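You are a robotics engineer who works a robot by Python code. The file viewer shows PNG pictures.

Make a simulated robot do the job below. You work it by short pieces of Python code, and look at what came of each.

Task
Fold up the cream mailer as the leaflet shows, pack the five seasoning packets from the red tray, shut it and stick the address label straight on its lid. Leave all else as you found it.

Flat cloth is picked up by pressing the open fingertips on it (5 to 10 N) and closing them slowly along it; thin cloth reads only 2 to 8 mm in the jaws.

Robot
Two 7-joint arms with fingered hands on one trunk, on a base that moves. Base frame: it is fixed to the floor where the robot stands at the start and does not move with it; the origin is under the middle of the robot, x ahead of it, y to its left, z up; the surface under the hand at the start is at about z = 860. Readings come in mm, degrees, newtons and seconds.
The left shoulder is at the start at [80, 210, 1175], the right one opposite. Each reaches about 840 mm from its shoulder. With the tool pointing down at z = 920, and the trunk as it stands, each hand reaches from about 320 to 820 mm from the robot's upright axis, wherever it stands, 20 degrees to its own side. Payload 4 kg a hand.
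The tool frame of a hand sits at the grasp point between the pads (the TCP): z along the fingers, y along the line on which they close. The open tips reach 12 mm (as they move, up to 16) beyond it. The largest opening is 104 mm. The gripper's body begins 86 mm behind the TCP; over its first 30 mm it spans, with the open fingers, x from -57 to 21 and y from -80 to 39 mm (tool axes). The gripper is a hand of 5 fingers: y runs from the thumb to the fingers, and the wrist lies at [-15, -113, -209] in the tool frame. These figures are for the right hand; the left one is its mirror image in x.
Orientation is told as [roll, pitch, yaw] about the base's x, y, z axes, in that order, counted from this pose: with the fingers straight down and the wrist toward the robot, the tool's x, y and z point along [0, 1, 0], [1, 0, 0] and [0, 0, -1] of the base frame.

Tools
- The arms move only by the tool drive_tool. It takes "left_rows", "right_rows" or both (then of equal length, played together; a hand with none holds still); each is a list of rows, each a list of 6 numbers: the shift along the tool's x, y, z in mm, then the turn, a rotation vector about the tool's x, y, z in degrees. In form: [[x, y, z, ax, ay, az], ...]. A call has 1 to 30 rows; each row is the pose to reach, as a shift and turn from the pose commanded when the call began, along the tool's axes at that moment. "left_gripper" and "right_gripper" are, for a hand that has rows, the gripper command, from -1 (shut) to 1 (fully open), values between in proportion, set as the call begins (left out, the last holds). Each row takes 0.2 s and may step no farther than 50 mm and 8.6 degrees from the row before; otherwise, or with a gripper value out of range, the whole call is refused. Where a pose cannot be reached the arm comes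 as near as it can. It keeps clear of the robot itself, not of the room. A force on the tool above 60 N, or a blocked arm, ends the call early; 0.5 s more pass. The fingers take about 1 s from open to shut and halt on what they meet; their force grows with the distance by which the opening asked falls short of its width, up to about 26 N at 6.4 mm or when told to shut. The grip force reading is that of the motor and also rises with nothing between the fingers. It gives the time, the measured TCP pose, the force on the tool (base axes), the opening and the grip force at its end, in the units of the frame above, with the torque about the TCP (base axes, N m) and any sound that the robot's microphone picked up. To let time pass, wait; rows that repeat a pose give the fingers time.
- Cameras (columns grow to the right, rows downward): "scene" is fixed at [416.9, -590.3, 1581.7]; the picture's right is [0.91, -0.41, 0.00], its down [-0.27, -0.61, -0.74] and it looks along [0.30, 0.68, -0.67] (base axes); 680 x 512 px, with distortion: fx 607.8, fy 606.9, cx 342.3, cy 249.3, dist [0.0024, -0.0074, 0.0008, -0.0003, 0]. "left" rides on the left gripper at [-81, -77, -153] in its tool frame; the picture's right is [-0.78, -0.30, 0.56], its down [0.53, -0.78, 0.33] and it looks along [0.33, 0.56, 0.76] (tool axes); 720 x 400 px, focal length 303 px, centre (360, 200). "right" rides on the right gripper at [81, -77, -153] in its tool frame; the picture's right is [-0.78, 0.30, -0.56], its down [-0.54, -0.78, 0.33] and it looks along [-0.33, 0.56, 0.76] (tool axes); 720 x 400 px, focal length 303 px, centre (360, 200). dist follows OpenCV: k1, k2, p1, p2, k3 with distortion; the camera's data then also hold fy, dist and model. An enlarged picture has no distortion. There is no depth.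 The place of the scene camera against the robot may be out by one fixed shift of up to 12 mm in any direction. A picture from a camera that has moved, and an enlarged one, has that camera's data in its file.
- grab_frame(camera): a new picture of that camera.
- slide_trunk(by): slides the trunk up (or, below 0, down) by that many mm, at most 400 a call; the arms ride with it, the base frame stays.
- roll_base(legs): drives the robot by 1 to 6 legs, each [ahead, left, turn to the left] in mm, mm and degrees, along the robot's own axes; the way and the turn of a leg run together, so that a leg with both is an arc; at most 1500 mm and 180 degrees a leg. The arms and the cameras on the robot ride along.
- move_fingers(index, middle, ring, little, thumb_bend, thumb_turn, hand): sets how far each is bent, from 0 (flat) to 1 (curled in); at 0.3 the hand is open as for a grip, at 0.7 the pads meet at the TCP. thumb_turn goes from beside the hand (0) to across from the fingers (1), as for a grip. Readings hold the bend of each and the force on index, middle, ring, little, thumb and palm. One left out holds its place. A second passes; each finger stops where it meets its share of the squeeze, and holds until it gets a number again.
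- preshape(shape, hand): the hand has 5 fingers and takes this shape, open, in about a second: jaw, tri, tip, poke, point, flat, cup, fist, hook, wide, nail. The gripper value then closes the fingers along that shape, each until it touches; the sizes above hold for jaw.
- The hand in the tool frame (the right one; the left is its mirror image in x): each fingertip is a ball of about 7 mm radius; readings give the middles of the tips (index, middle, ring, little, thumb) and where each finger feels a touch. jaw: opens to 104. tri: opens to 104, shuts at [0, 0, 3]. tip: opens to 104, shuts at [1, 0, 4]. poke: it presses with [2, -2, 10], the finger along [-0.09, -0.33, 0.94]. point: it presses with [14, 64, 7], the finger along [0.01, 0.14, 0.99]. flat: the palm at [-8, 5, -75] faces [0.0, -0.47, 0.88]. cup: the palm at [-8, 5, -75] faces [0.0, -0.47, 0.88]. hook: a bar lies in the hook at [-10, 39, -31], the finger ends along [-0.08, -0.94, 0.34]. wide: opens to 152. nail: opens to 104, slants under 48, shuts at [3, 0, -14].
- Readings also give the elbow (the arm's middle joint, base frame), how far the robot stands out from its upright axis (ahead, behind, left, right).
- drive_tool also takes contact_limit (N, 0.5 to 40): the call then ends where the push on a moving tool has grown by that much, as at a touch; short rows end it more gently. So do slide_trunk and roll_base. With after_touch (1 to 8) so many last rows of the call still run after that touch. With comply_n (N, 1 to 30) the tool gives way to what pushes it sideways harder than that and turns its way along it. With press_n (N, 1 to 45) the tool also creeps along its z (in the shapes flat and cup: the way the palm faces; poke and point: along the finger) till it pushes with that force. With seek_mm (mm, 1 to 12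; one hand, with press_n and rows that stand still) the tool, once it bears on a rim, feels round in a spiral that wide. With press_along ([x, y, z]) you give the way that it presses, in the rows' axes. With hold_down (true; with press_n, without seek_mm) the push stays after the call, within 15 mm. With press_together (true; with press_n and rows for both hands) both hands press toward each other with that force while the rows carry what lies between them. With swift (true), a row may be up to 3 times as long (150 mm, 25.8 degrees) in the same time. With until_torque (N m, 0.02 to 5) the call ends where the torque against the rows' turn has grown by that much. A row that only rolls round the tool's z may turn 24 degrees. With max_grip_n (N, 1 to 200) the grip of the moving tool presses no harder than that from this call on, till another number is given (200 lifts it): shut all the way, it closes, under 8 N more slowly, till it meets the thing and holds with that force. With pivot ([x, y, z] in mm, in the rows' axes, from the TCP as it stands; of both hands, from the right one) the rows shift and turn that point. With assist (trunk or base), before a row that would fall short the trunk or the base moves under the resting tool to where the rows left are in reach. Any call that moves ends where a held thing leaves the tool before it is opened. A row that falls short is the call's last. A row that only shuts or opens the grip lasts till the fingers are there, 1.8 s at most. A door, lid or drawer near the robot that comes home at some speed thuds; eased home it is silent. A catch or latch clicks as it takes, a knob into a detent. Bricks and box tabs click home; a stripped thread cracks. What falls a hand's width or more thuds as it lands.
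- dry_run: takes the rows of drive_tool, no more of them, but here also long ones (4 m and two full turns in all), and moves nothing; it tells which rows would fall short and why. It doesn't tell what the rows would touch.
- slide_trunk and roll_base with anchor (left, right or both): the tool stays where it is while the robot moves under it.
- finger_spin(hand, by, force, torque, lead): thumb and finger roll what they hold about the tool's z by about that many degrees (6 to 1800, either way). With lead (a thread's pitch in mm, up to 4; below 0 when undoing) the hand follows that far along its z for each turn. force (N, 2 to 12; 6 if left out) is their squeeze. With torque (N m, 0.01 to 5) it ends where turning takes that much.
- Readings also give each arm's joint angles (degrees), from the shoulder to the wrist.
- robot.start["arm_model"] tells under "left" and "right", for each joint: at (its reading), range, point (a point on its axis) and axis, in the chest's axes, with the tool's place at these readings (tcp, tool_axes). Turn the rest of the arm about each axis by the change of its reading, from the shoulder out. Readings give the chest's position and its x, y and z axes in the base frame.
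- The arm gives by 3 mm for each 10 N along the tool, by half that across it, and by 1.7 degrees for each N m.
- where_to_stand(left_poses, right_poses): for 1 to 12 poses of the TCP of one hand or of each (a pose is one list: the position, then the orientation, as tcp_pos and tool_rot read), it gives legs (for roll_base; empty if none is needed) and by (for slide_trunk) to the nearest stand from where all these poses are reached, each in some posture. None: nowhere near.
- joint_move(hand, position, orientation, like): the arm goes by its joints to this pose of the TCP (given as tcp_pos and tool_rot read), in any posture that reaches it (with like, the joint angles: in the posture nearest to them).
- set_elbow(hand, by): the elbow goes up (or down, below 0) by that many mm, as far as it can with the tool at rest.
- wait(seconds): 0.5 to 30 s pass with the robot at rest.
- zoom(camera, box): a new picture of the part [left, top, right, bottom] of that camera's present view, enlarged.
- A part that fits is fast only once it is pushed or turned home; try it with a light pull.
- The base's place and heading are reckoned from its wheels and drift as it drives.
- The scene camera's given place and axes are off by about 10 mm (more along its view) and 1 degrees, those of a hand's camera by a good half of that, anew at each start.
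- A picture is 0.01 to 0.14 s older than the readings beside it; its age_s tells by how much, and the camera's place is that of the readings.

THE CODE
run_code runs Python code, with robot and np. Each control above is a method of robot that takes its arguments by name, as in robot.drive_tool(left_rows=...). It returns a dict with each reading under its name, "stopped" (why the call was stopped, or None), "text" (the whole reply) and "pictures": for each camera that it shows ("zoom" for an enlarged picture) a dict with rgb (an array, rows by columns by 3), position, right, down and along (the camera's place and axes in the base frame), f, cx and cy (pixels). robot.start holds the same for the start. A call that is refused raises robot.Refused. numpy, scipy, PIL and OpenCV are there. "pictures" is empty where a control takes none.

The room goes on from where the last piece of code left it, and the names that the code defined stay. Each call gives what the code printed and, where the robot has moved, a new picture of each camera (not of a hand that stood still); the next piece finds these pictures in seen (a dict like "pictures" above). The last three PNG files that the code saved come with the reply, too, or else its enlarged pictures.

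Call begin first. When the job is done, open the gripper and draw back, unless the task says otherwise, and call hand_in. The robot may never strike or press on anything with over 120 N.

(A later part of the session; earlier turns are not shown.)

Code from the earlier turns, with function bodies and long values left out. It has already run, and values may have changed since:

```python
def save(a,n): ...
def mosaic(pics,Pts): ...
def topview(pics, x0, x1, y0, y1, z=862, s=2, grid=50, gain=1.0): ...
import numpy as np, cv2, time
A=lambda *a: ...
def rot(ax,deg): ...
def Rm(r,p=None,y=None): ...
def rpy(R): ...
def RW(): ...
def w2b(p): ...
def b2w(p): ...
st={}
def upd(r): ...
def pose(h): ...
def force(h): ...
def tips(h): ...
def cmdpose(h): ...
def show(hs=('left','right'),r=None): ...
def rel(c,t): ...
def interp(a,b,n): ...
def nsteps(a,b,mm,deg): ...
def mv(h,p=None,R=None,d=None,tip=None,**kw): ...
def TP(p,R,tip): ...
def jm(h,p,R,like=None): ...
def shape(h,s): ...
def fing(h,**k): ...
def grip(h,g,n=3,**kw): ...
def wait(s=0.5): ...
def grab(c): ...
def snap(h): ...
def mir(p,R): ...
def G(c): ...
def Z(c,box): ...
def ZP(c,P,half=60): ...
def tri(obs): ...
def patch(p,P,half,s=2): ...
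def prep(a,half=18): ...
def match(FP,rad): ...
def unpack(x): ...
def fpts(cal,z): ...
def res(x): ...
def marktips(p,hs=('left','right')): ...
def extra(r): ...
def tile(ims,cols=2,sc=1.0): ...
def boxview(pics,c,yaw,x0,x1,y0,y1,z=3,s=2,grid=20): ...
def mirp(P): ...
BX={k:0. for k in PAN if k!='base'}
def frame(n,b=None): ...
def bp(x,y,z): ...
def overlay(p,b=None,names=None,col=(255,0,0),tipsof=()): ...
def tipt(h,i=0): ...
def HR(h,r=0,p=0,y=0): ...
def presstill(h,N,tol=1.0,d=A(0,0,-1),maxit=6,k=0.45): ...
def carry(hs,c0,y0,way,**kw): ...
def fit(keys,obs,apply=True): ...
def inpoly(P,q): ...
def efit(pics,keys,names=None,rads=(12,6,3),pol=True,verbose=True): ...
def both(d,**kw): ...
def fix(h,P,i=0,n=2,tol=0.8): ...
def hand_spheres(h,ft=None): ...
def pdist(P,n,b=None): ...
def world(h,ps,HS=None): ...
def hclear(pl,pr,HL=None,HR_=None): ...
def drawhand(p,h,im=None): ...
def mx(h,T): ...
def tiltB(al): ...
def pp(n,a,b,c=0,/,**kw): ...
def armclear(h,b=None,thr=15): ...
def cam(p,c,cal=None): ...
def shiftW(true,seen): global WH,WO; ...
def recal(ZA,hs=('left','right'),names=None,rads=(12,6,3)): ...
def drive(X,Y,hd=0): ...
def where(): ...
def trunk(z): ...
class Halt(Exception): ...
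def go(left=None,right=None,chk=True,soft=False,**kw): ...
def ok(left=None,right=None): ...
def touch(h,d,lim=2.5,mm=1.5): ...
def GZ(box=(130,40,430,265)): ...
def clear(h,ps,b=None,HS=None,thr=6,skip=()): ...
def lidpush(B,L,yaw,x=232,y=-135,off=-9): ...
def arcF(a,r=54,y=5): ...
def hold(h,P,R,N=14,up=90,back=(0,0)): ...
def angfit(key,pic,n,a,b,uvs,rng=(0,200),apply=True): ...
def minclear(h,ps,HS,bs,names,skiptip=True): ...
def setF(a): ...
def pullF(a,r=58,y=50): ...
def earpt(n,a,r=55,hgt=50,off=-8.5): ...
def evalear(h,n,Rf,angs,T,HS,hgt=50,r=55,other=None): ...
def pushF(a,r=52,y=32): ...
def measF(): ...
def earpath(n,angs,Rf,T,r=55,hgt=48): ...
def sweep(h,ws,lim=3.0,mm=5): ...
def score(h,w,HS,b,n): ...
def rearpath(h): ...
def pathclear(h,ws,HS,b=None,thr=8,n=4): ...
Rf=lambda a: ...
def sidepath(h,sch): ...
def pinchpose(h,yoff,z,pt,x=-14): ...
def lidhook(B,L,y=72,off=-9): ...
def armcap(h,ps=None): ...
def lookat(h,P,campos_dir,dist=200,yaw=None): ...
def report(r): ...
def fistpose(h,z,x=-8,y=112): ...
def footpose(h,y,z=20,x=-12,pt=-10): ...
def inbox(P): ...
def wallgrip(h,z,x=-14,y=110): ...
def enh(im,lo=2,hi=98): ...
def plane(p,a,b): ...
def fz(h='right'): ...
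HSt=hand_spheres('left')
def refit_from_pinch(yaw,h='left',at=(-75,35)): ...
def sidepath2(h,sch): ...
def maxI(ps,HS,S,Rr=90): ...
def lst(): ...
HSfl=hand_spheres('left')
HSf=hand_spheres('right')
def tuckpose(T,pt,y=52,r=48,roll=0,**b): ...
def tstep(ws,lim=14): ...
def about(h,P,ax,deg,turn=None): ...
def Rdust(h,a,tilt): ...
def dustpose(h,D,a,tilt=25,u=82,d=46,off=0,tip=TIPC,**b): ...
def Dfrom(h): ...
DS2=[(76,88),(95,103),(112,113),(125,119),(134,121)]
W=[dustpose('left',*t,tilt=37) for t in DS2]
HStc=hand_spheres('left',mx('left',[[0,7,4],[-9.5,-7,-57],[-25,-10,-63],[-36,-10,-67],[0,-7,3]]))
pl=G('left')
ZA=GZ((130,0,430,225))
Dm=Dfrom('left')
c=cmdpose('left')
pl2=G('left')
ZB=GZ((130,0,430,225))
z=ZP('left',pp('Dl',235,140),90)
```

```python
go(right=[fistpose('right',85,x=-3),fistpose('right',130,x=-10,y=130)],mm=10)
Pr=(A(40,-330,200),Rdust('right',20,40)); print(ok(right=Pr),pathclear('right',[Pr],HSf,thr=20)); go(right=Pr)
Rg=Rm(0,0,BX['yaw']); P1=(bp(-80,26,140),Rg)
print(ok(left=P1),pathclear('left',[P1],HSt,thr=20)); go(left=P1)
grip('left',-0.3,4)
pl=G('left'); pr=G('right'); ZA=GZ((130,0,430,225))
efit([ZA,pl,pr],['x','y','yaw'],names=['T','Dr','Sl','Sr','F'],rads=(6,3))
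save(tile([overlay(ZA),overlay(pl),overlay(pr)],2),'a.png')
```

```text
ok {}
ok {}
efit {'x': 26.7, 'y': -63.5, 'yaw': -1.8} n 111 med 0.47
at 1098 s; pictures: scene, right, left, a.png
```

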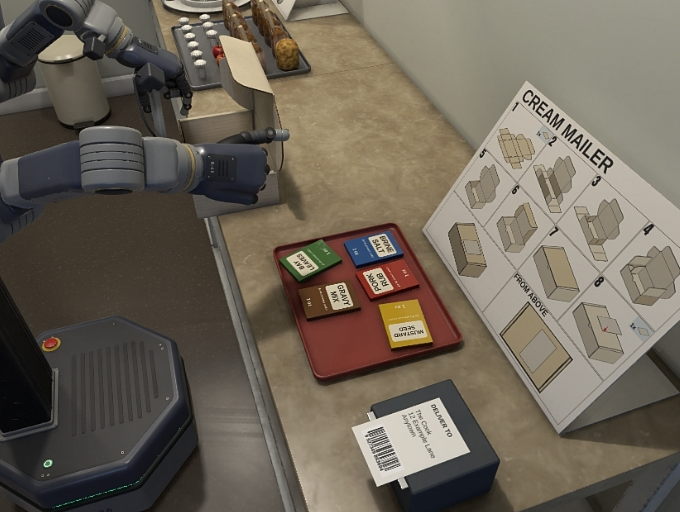

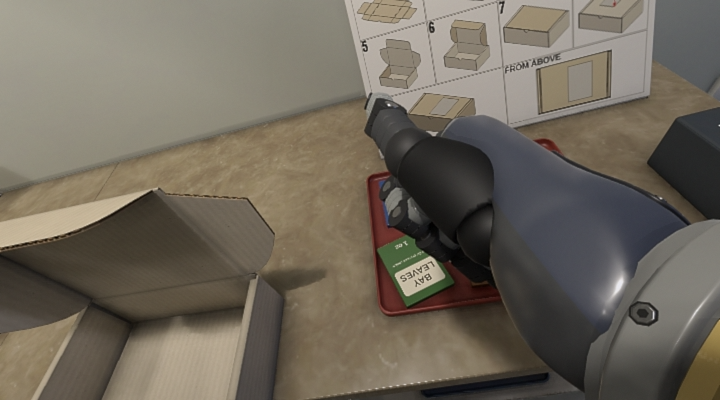

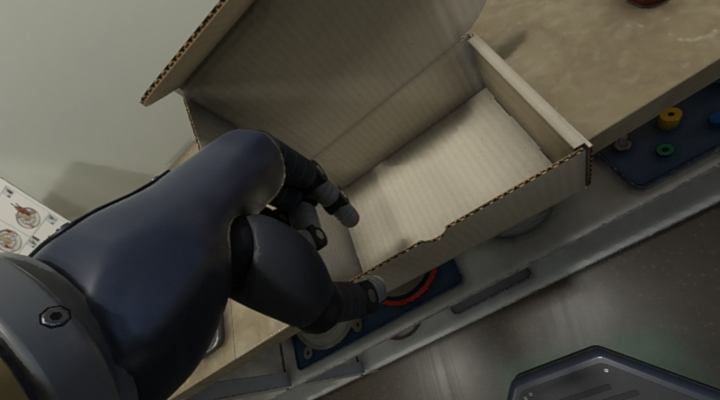

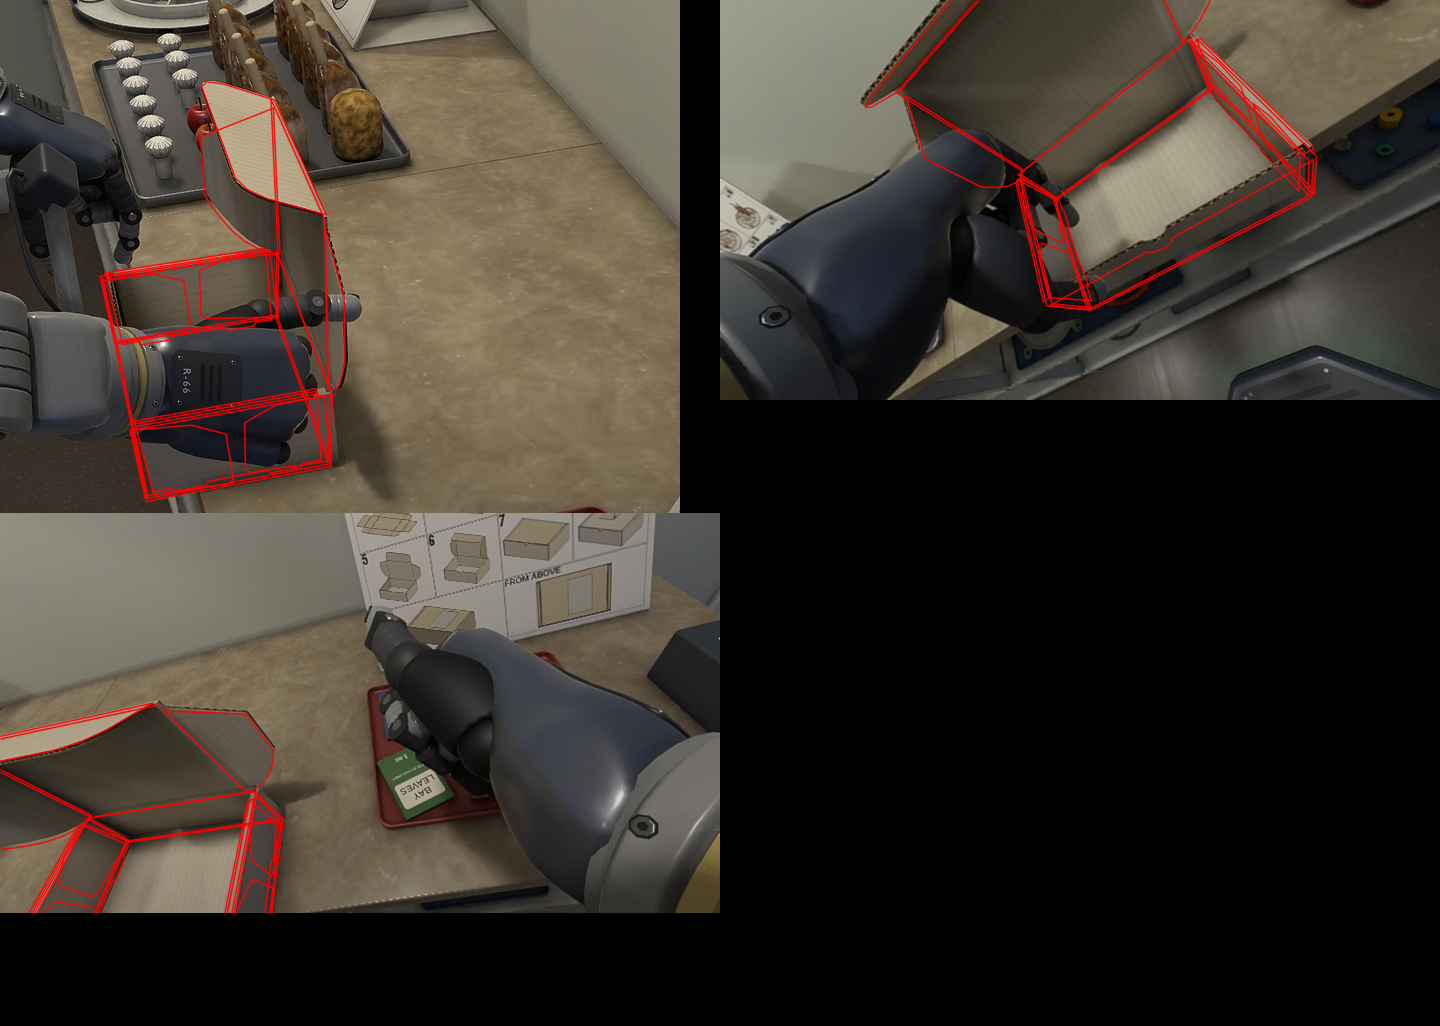

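```python
fit(['x','y','yaw','B','L'],[(pl,'Sr',-75.5,-116.5,589,185),(pl,'Sr',-75.5,-187.5,591,147),(pl,'base',73.5,-108,485,88),(pl,'L',145.5,-105,468,35),(pl,'L',290,105,183,91),(pr,'Sr',75.5,-116.5,284,302),(pr,'L',290,-105,158,189),(pr,'L',145.5,-105,255,274),(pr,'base',73.5,108,131,322),(ZA,'Sl',-75.5,187.5,108,275),(ZA,'Sr',75.5,-116.5,337,463),(ZA,'Sr',-75.5,-116.5,153,498),(ZA,'L',290,-105,326,215)])
Rg=Rm(0,0,BX['yaw'])
go(left=(bp(-75,26,85),Rg)); go(left=(bp(-75,26,60),Rg),mm=4,contact_limit=2.5)
grip('left',-1,7,max_grip_n=20); lst(); at=inbox(tips('left')[[0,4]].mean(0))[:2]
c=cmdpose('left'); go(left=(c[0]+A(70,0,0.8),Rm(0,0,0)),mm=6)
refit_from_pinch(0,at=at); grip('left',-0.3,5); mv('left',d=[-10,0,75],mm=12)
pl=G('left'); pr=G('right'); ZA=GZ((130,0,430,225))
save(tile([overlay(ZA),overlay(pl),overlay(pr)],2),'a.png')
```

```text
{'x': 33.2, 'y': -64.7, 'yaw': -2.0, 'B': 83.1, 'L': 5.5} res mm [-0.1, 2.4, -0.3, 0.8, 1.5, -1.6, -6.6, 3.5, -5.2, -0.9, 0.2, -1.9, 1.0, 1.0, -7.0, -0.3, 3.1, 1.4, -0.5, -0.1, 1.3, 1.8, 0.2, 1.7, 0.1, 3.5]
[0.7, 1.0, 1.0, 1.0, 0.7, 1.0] [18.8, 0.0, 0.1, 0.0, 18.8, 0.0] [[-68.0, 24.0, 57.0], [-76.0, 34.0, 119.0], [-81.0, 25.0, 59.0]] [-0.   0.3  0. ] [1.1 0.6 0.6]
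at 1110 s; pictures: scene, left, a.png
```

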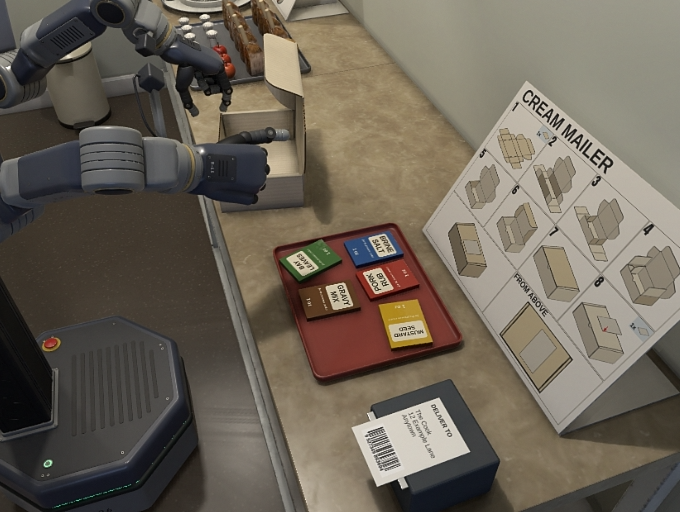

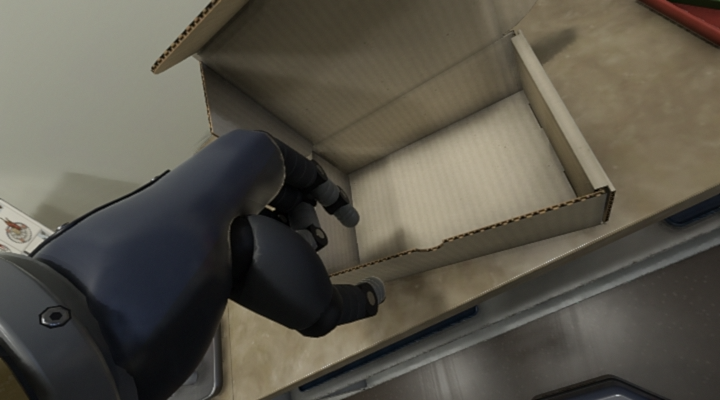

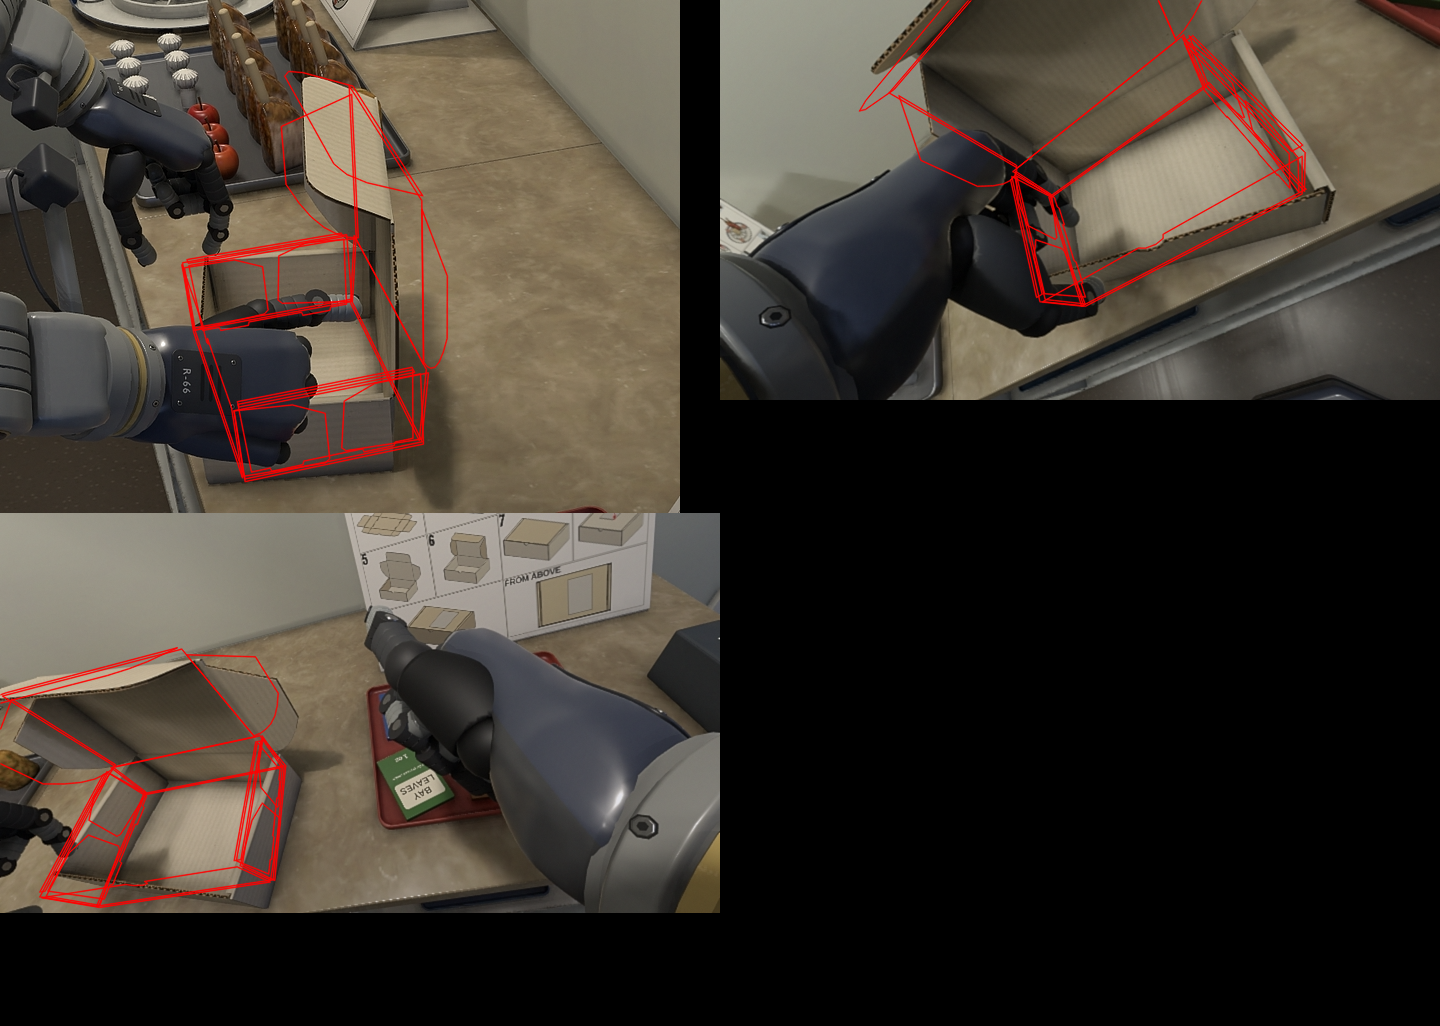

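```python
fit(['x','y','yaw','B','L'],[(pl,'Sr',-75.5,-116.5,606,222),(pl,'Sr',-75.5,-187.5,614,191),(pl,'base',73.5,-108,523,92),(pl,'L',290,105,202,60),(pr,'Sr',75.5,-116.5,301,264),(pr,'Sr',-75.5,-116.5,268,395),(pr,'L',290,-105,199,146),(ZA,'Sl',-75.5,187.5,205,256),(ZA,'Sr',75.5,-116.5,392,469),(ZA,'Sr',-75.5,-116.5,208,483),(ZA,'L',290,-105,391,220)])
efit([ZA,pl,pr],['x','y','yaw','L','T'],names=['T','Dr','Sl','Sr','F'],rads=(4,3))
save(tile([overlay(ZA),overlay(pl),overlay(pr)],2),'a.png')
for x in (-30,-40,-48): print(x,clear('left',fistpose('left',70,x=x),None,HSfl,thr=15))
HStr=hand_spheres('right',mx('right',[[0,7,4],[-9.5,-7,-57],[-25,-10,-63],[-36,-10,-67],[0,-7,3]]))
DS=[(0,0),(10,18),(25,38),(40,55),(55,70),(70,83),(85,95),(100,106),(112,113),(125,119),(134,121)]
W=[dustpose('right',*t,tilt=37) for t in DS]
pre=[(W[0][0]-W[0][1][:,2]*60,W[0][1])]
print(ok(right=pre+W),[hclear(fistpose('left',70,x=-42),w,HSfl,HStr) for w in W[-3:]],ok(left=[fistpose('left',130,x=-42),fistpose('left',70,x=-42)]))
```

```text
{'x': 96.5, 'y': -75.9, 'yaw': -11.7, 'B': 86.1, 'L': 1.7} res mm [-1.5, 0.1, -1.9, -0.7, -1.7, -3.6, -8.0, -2.5, 0.4, 6.5, -0.2, 2.4, 0.1, 3.0, -2.1, 2.8, 2.4, 1.1, 0.2, 2.0, 0.4, 3.6]
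efit {'x': 95.7, 'y': -74.8, 'yaw': -12.4, 'L': 1.4, 'T': 66.2} n 159 med 0.32
-30 {'F': ('f0p', 13), 'FEl': ('f0p', -4), 'BEl': ('f3m', 4), 'Sl': ('f0m', -7), 'Rl': ('f3p', -10), 'Il': ('f1p', -10)}
-40 {'F': ('f0p', 3), 'FEl': ('f0p', -5), 'BEl': ('f3p', 8), 'Sl': ('f0m', -7), 'Rl': ('f3p', -10), 'Il': ('f1p', -10)}
-48 {'F': ('f0p', -5), 'FEl': ('f0p', -5), 'BEl': ('f3p', 13), 'Sl': ('f0m', -7), 'Rl': ('f3p', -10), 'Il': ('f1p', -10)}
right hand would fall short: row 21, 22, 23, 24, 25, 26, 27, 28 (row 21: the arm would meet the other arm; short by 4.0 mm and 4.0 degrees; another posture of the arm reaches the last pose; with assist the robot looks for a place  [('tip4', 'wrist', 89), ('tip4', 'wrist', 88), ('f1p', 'wrist', 87)] ok
at 1110 s; pictures: scene, a.png
```

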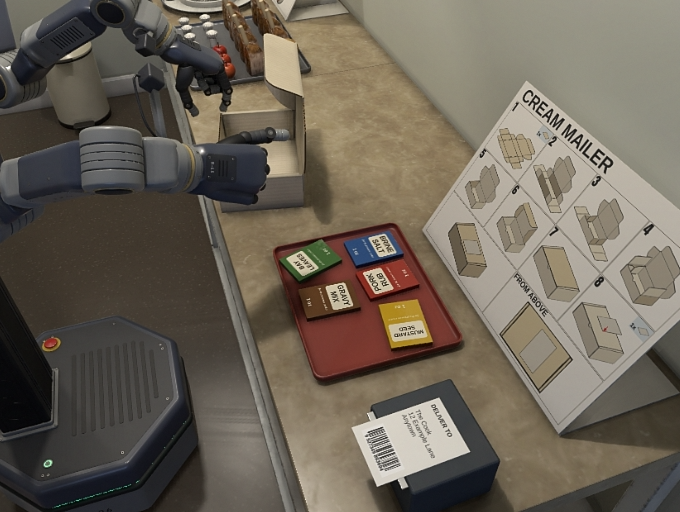

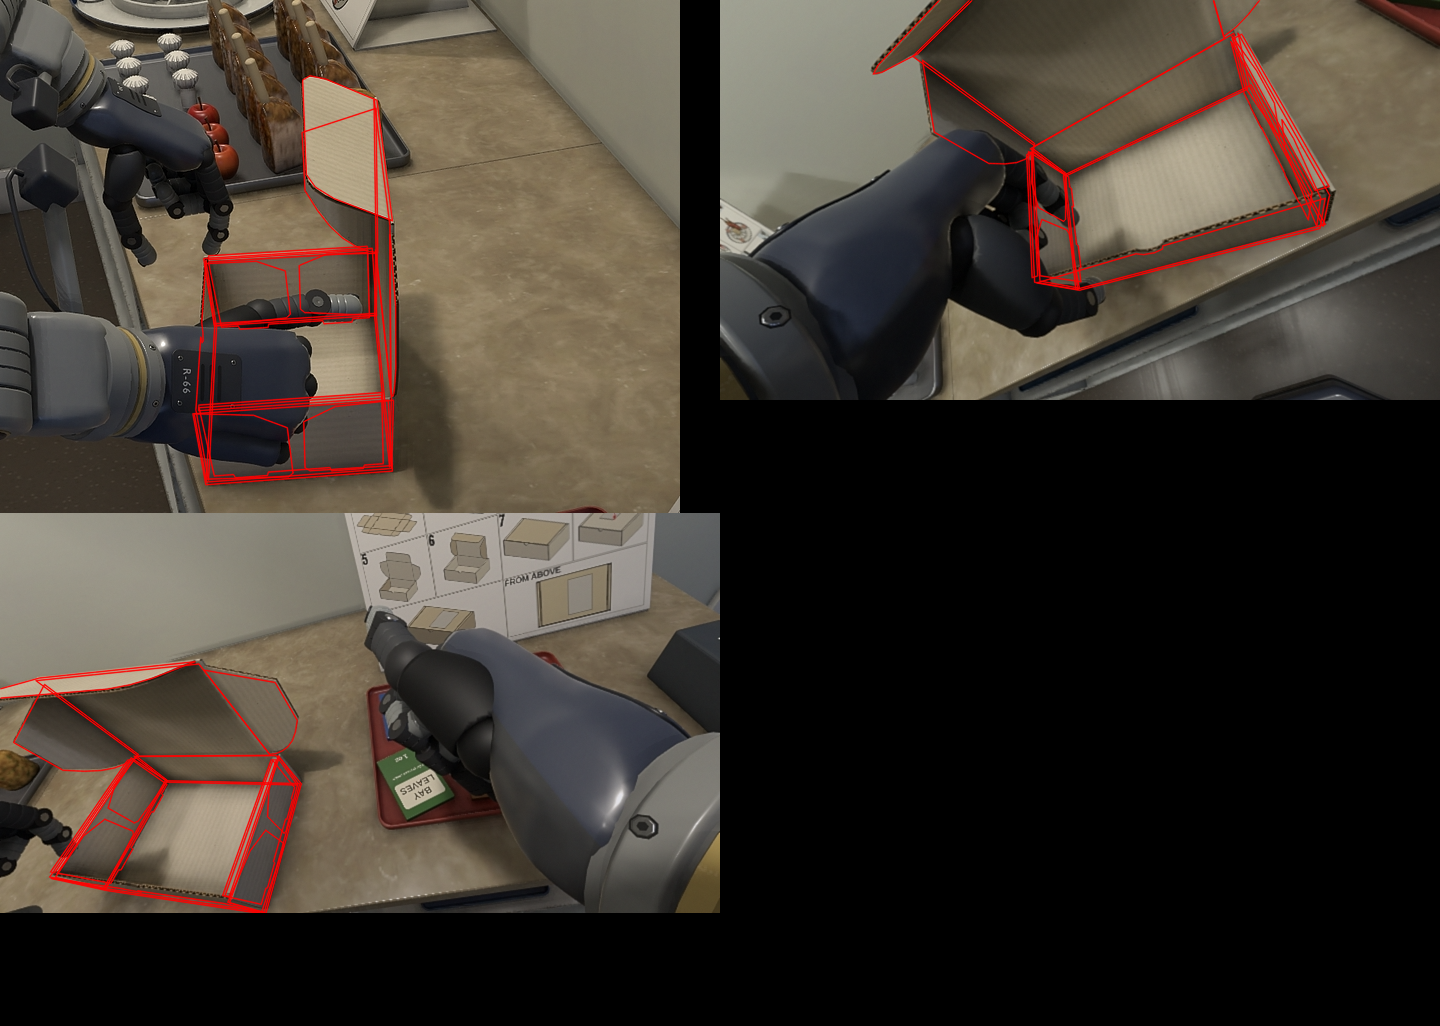

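```python
Wl=[(A(-20,60,170),Rm(0,-20,-55)),fistpose('left',125,x=-27)]
print(pathclear('left',Wl,HSt,thr=20),clear('left',Wl[1],None,HSfl,thr=20),ok(left=Wl))
go(left=Wl[0]); shape('left','hook'); grip('left',-1,6,max_grip_n=200); go(left=Wl[1])
go(left=fistpose('left',82,x=-27),mm=10); touch('left',[0,0,-14],lim=3); print(presstill('left',20,tol=1.5),fz('left'))
shape('right','tip'); grip('right',-0.3,5,max_grip_n=200)
print(ok(right=pre+W))
```

```text
{'Sl': ('tip4', 6), 'Rl': ('tip4', 8), 'FEl': ('tip4', 6), 'Dl': ('f3p', 4), 'Il': ('tip4', 13)} {'Dl': ('f3p', 0)} ok
[-4.6  1.2 20.8] [-26.2 111.7  68.9]
ok
at 1129 s; pictures: scene, right, left
```

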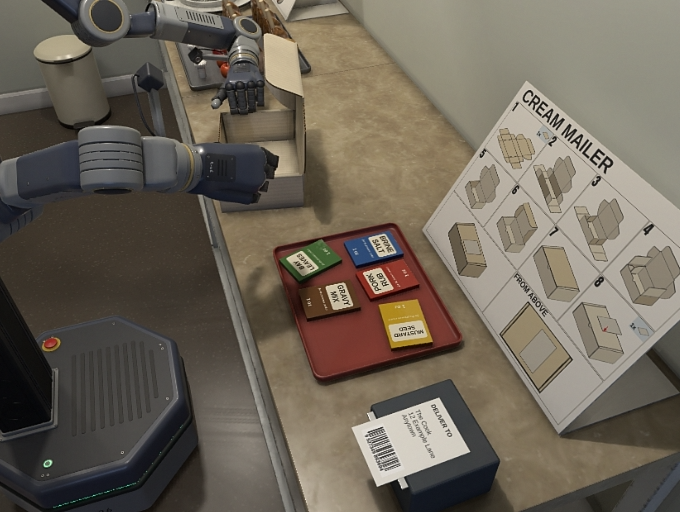

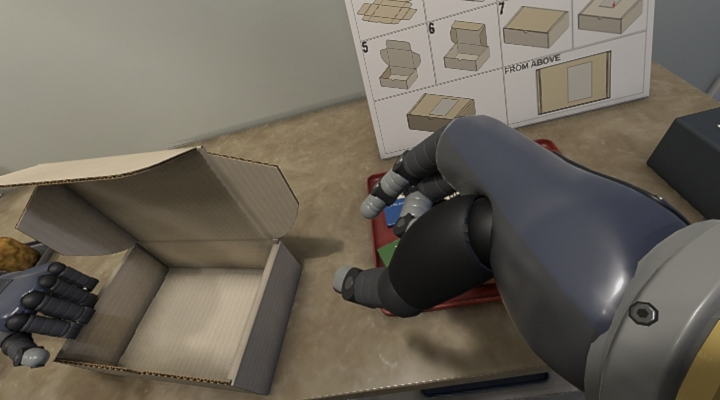

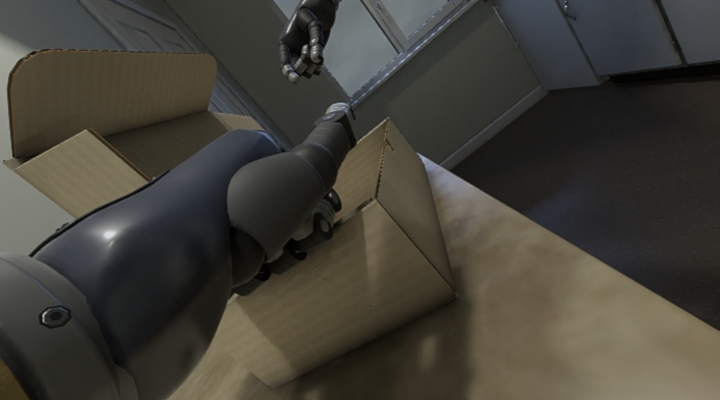

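```python
pr=G('right'); ZA=GZ((130,0,430,225)); pl=G('left')
efit([ZA,pl,pr],['x','y','yaw','L','T'],names=['T','Dr','Sl','Sr','F'],rads=(4,3))
W=[dustpose('right',*t,tilt=37) for t in DS]; pre=[(W[0][0]-W[0][1][:,2]*60,W[0][1])]
def tstep(ws,lim=14,h='left'):
    o='right' if h=='left' else 'left'
    for w in ws:
        go(**{h:w},mm=4,deg=3,chk=False,hold=1); print(force(h),st[h+'_finger forces'],'other',force(o))
        if np.linalg.norm(force(h))>lim: raise Halt('force')
go(right=pre); go(right=W[0],mm=5,contact_limit=2); p0=G('right'); o0=overlay(p0); grip('right',-1,7); print(st['right_finger forces'])
tstep(W[1:8],lim=9,h='right'); BX['Dr']=97
pl=G('left'); pr=G('right'); ZA=GZ((130,0,430,225))
save(tile([overlay(ZA),overlay(pl),o0,overlay(pr)],2),'a.png')
```

```text
efit {'x': 96.9, 'y': -75.5, 'yaw': -12.6, 'L': 2.0, 'T': 64.8} n 164 med 0.4
[25.0, 0.0, 0.0, 0.0, 25.1, 0.0]
[ 0.   3.2 -1.1] [25.8, 0.1, 0.0, 0.0, 26.1, 0.0] other [-1.6 -1.2 20.5]
[-0.1  0.7  0.7] [27.4, 0.0, 0.0, 0.1, 26.9, 0.0] other [-3.5  0.5 19.9]
[-1.2 -2.7  2.2] [28.7, 0.1, 0.0, 0.1, 26.9, 0.0] other [-1.6  1.8 20.9]
[-1.5 -2.5  2.2] [29.6, 0.1, 0.0, 0.1, 27.3, 0.1] other [-2.9  0.2 20.7]
[-1.1 -1.4  1.9] [28.6, 0.1, 0.1, 0.0, 26.7, 0.1] other [-1.1 -0.9 21.2]
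[-1.4 -2.3  1.5] [28.4, 0.0, 0.0, 0.0, 25.8, 0.0] other [-1.9  0.4 21. ]
[-1.3 -2.3  2.6] [27.2, 0.1, 0.0, 0.0, 24.4, 0.0] other [-1.8 -0.3 20.8]
at 1147 s; pictures: scene, right, a.png
```

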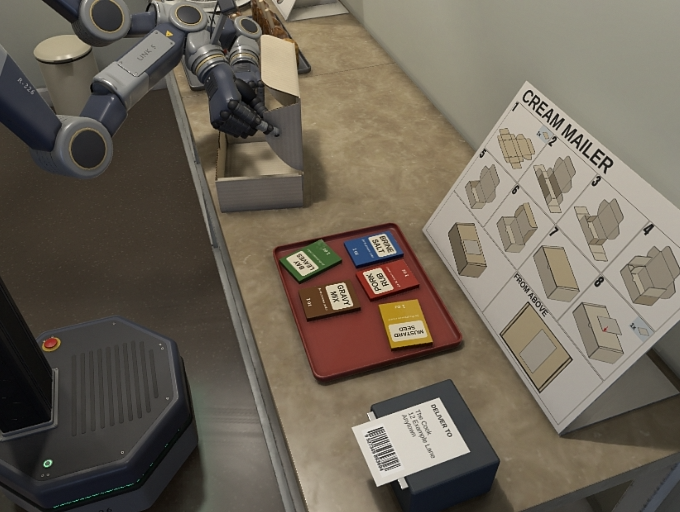

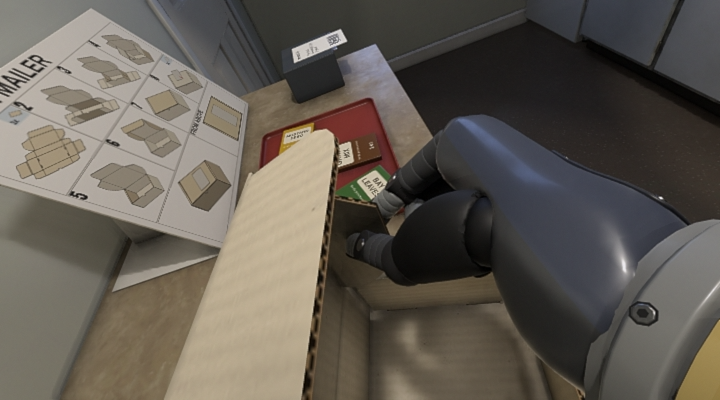

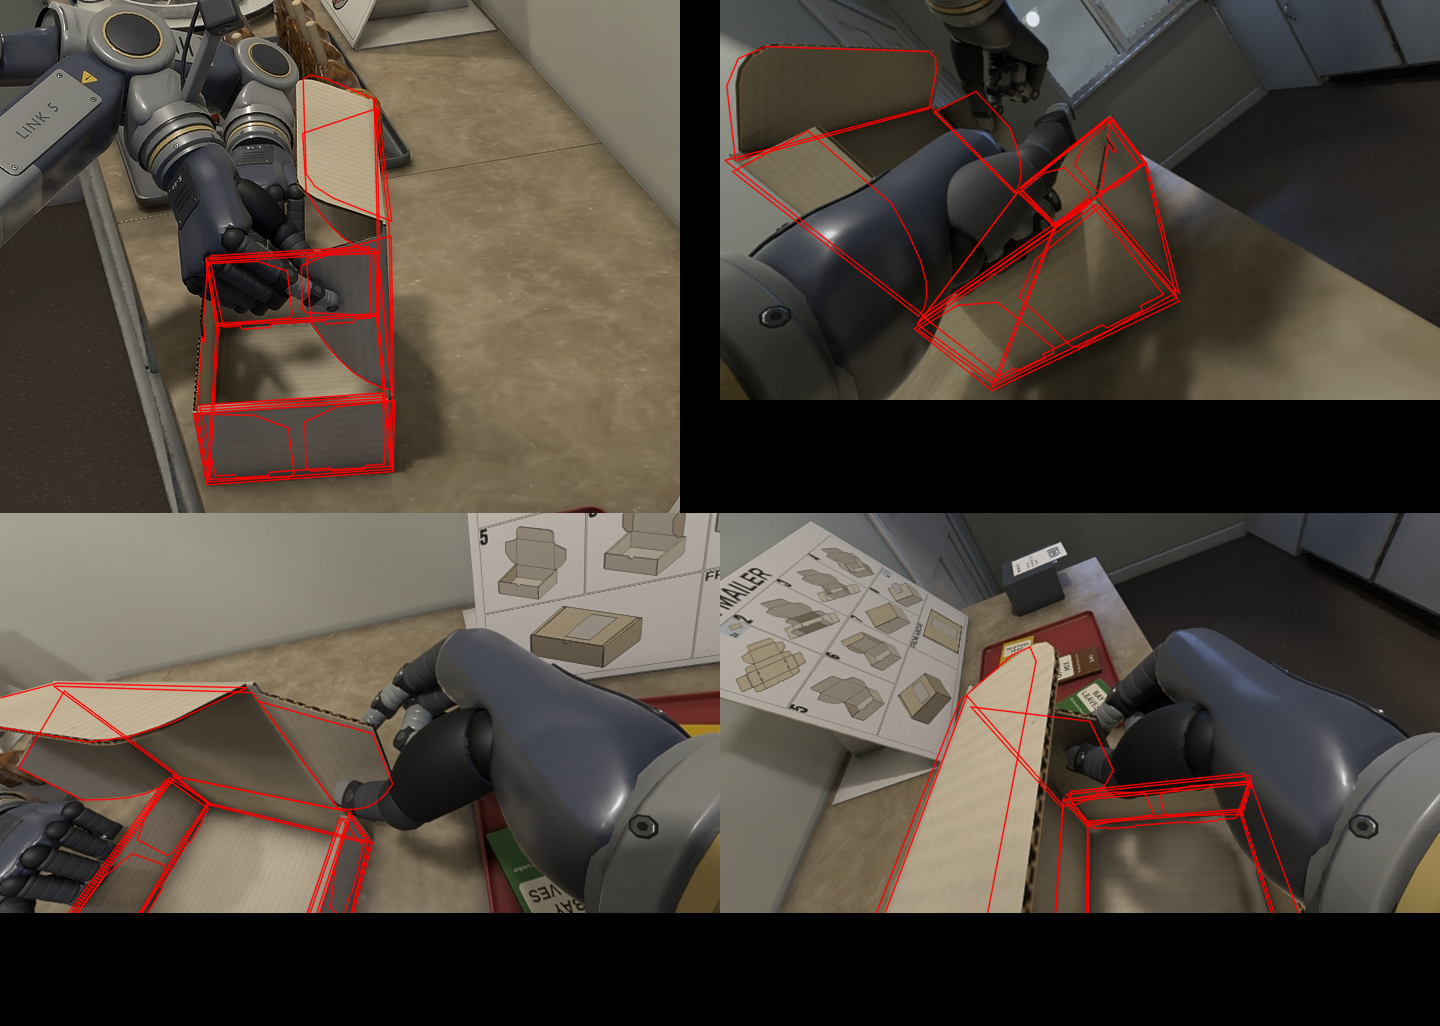

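```python
tstep(W[8:],lim=9,h='right'); print(Dfrom('right'))
tstep([dustpose('right',115,110,37),dustpose('right',98,96,37)],lim=9,h='right')
grip('right',-0.4,6)
c=cmdpose('right'); go(right=(c[0]-c[1][:,2]*45,c[1]),mm=8)
pr=G('right'); pl=G('left'); ZB=GZ((130,0,430,225)); BX.update(Dr=90)
efit([ZB,pl,pr],['x','y','yaw','L','T'],names=['T','Sl','Sr','Rr','F'],rads=(6,3))
z=ZP('right',pp('Dr',235,-140),90)
save(tile([overlay(ZB),overlay(z,names=['Dr','L','T','Rr']),overlay(pr)],2),'a.png')
```

```text
[-0.5 -2.2  1.5] [25.5, 0.1, 0.1, 0.0, 22.9, 0.0] other [-2.5  0.1 20.2]
[-1.8 -3.7  2.4] [26.3, 0.0, 0.0, 0.0, 23.2, 0.0] other [-1.3  0.3 20.2]
[-1.  -3.9  3.4] [27.5, 0.0, 0.1, 0.1, 23.9, 0.0] other [-1.4  1.1 20.9]
132.9
[ 0.5 -0.8  0.3] [25.7, 0.1, 0.0, 0.0, 25.3, 0.0] other [-1.7  0.8 21.5]
[ 2.4 -0.5 -0.9] [25.8, 0.0, 0.0, 0.0, 25.8, 0.1] other [-2.1  0.3 20.5]
efit {'x': 91.4, 'y': -71.0, 'yaw': -11.6, 'L': 0.1, 'T': 70.0} n 75 med 0.17
at 1156 s; pictures: scene, right, a.png
```

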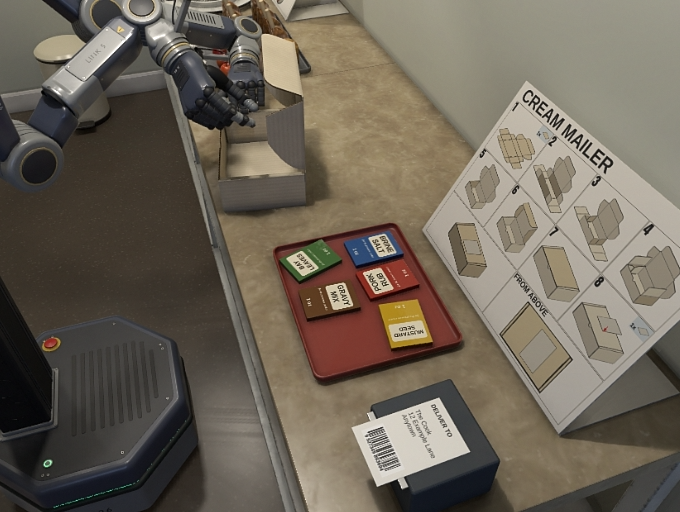

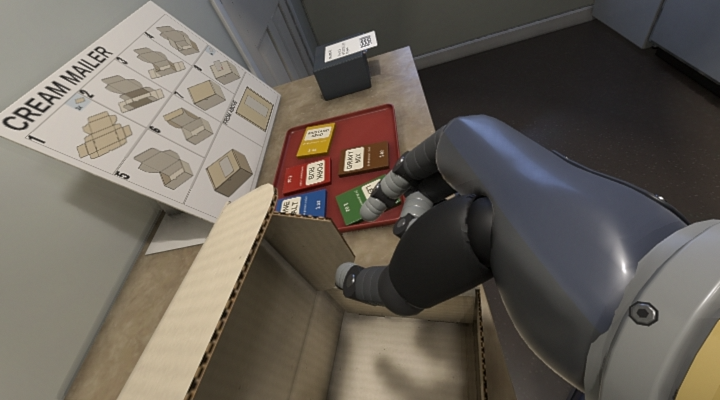

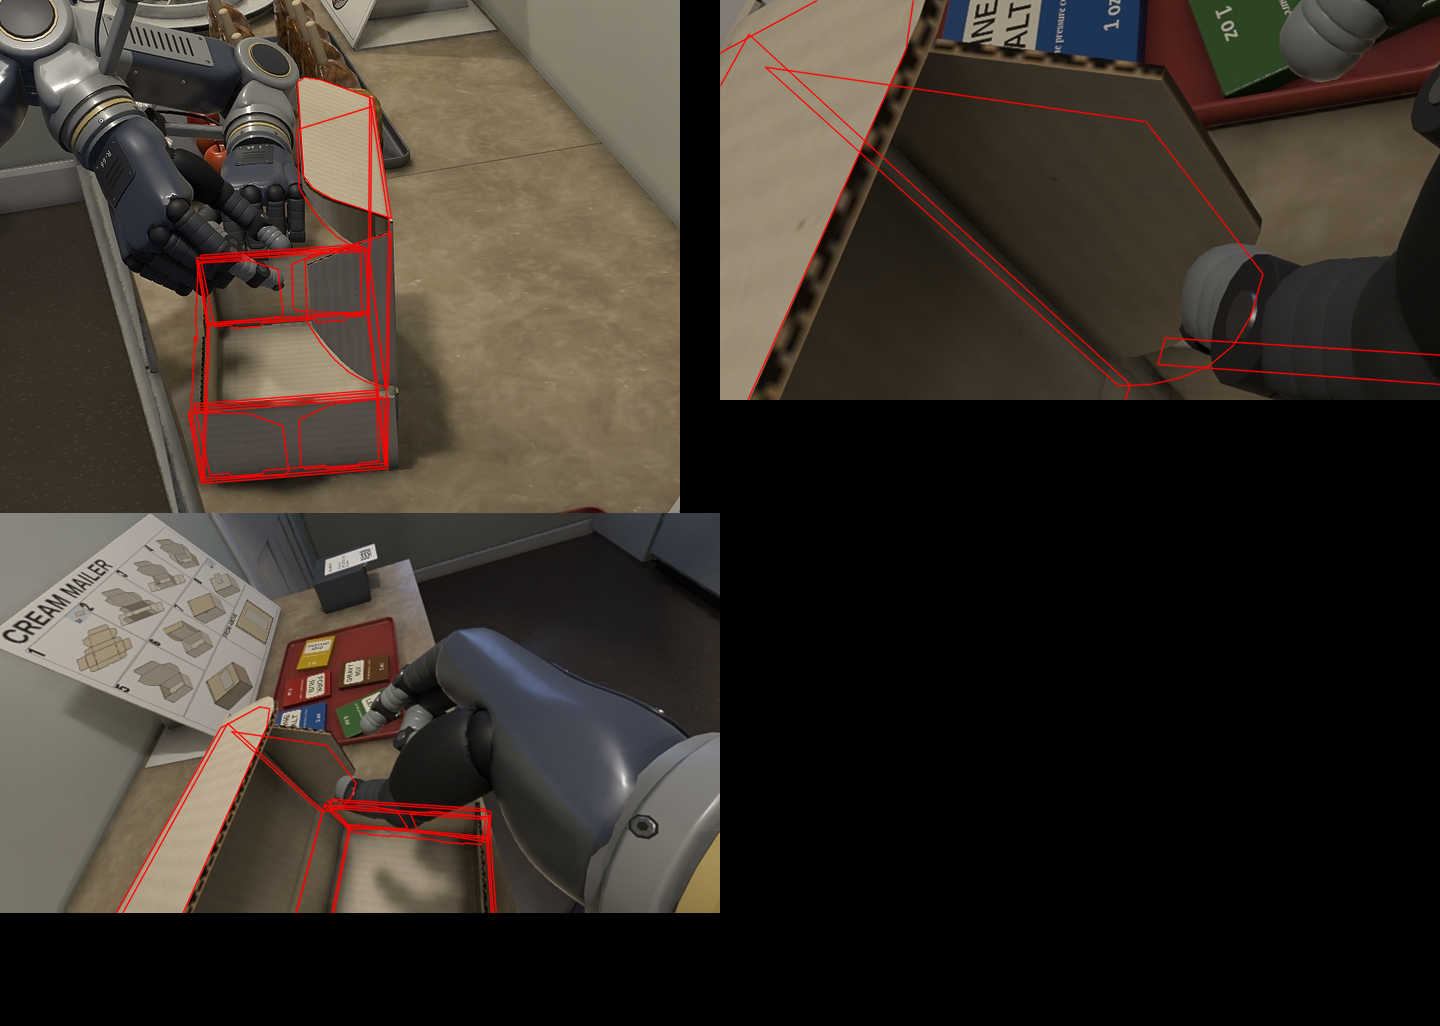

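```python
BX.update(x=99,y=-75,yaw=-12,L=3,T=67,Dr=85)
c=cmdpose('left'); go(left=[(pose('left')[0]+A(0,0,12),c[1]),(pose('left')[0]+A(-25,30,45),c[1])],mm=8)
Vl=(A(-50,70,150),Rm(0,-20,-25)); Vr=(A(-70,-190,150),Rm(0,-20,5))
print(pathclear('right',[Vr],HSt if False else hand_spheres('right'),thr=15),pathclear('left',[Vl],HSfl,thr=15),ok(right=Vr),ok(left=Vl))
go(right=Vr); go(left=Vl)
pr=G('right'); pl=G('left'); ZB=GZ((130,0,430,225))
save(tile([overlay(ZB),overlay(pl),ZB['rgb'],overlay(pr)],2),'a.png')
```

```text
{} {} ok ok
at 1167 s; pictures: scene, right, left, a.png
```

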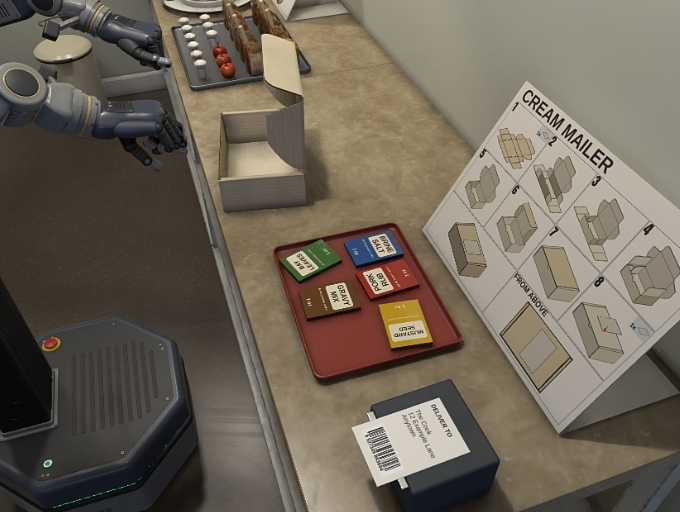

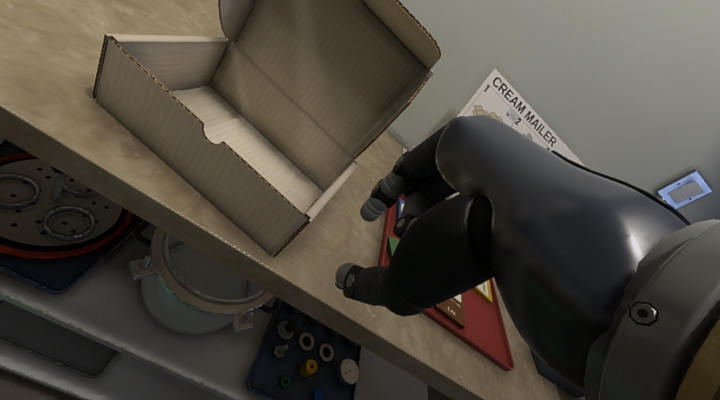

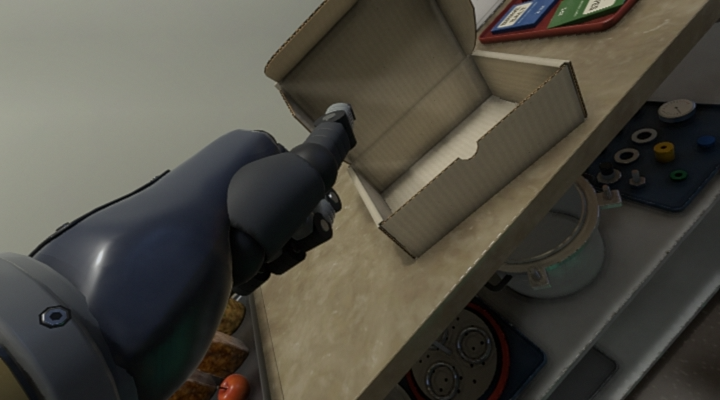

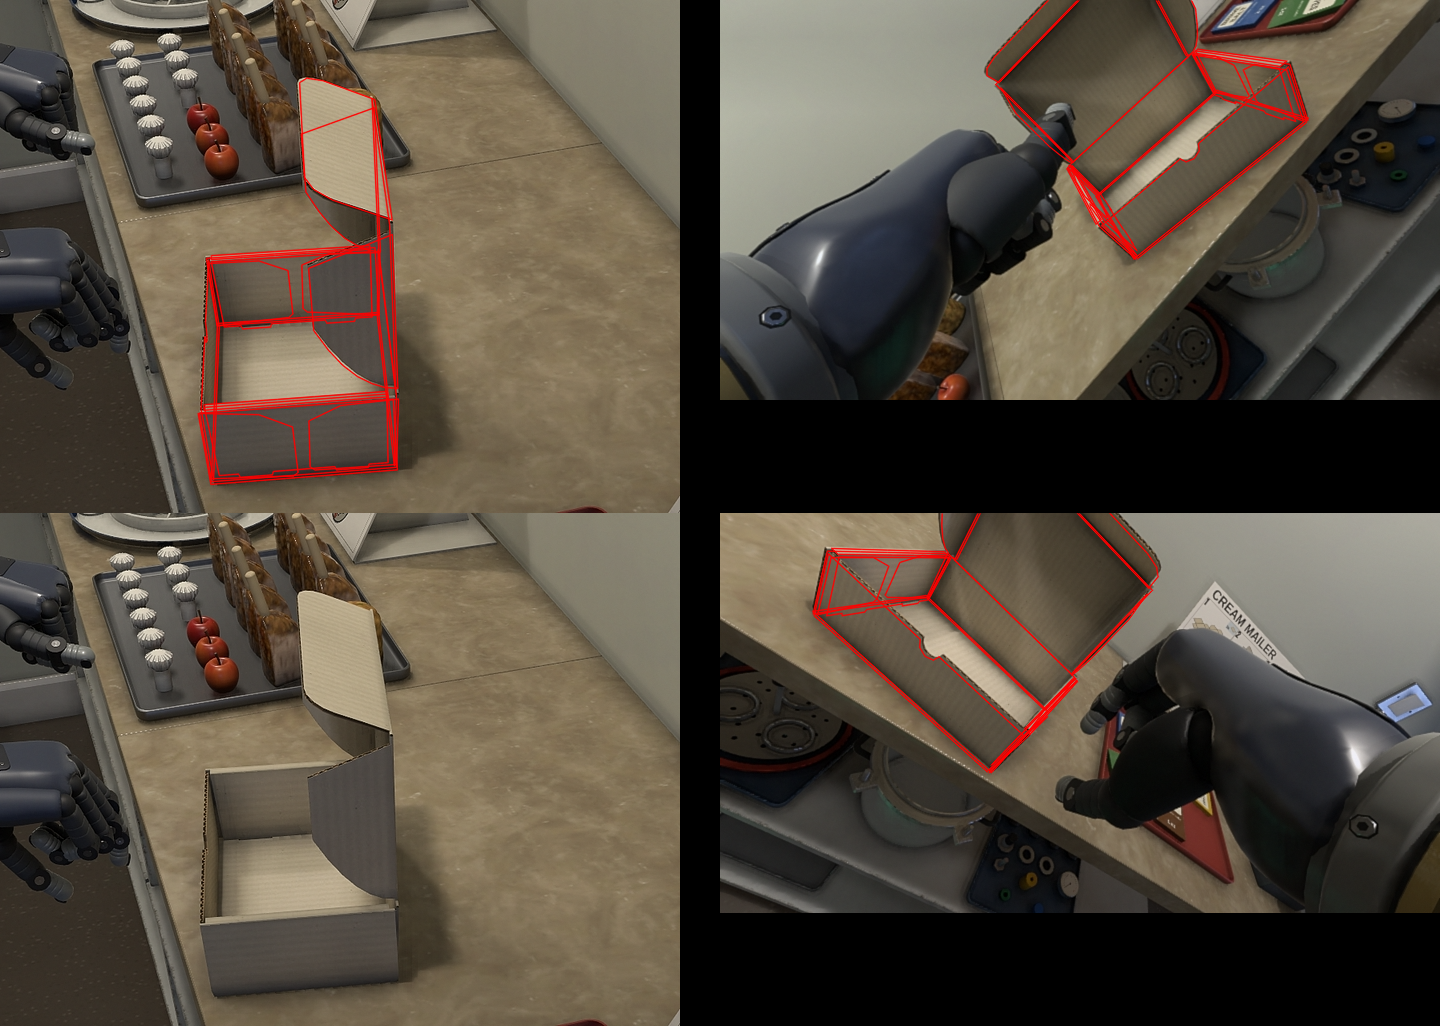

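```python
z1=ZP('right',pp('Dr',215,-135),125); z2=ZP('left',pp('Dl',235,135),100)
print(inbox(z1['position']),inbox(z2['position']))
a=dict(z1);a['rgb']=enh(z1['rgb']);b=dict(z2);b['rgb']=enh(z2['rgb'])
save(tile([a['rgb'],b['rgb'],overlay(a,names=['Dr','L','T','Rr']),overlay(b,names=['Dl','L','T','Rl'])],2),'a.png')
```

```text
[-288.8 -109.7  261.7] [-317.4   60.9  264.6]
at 1167 s; pictures: a.png
```

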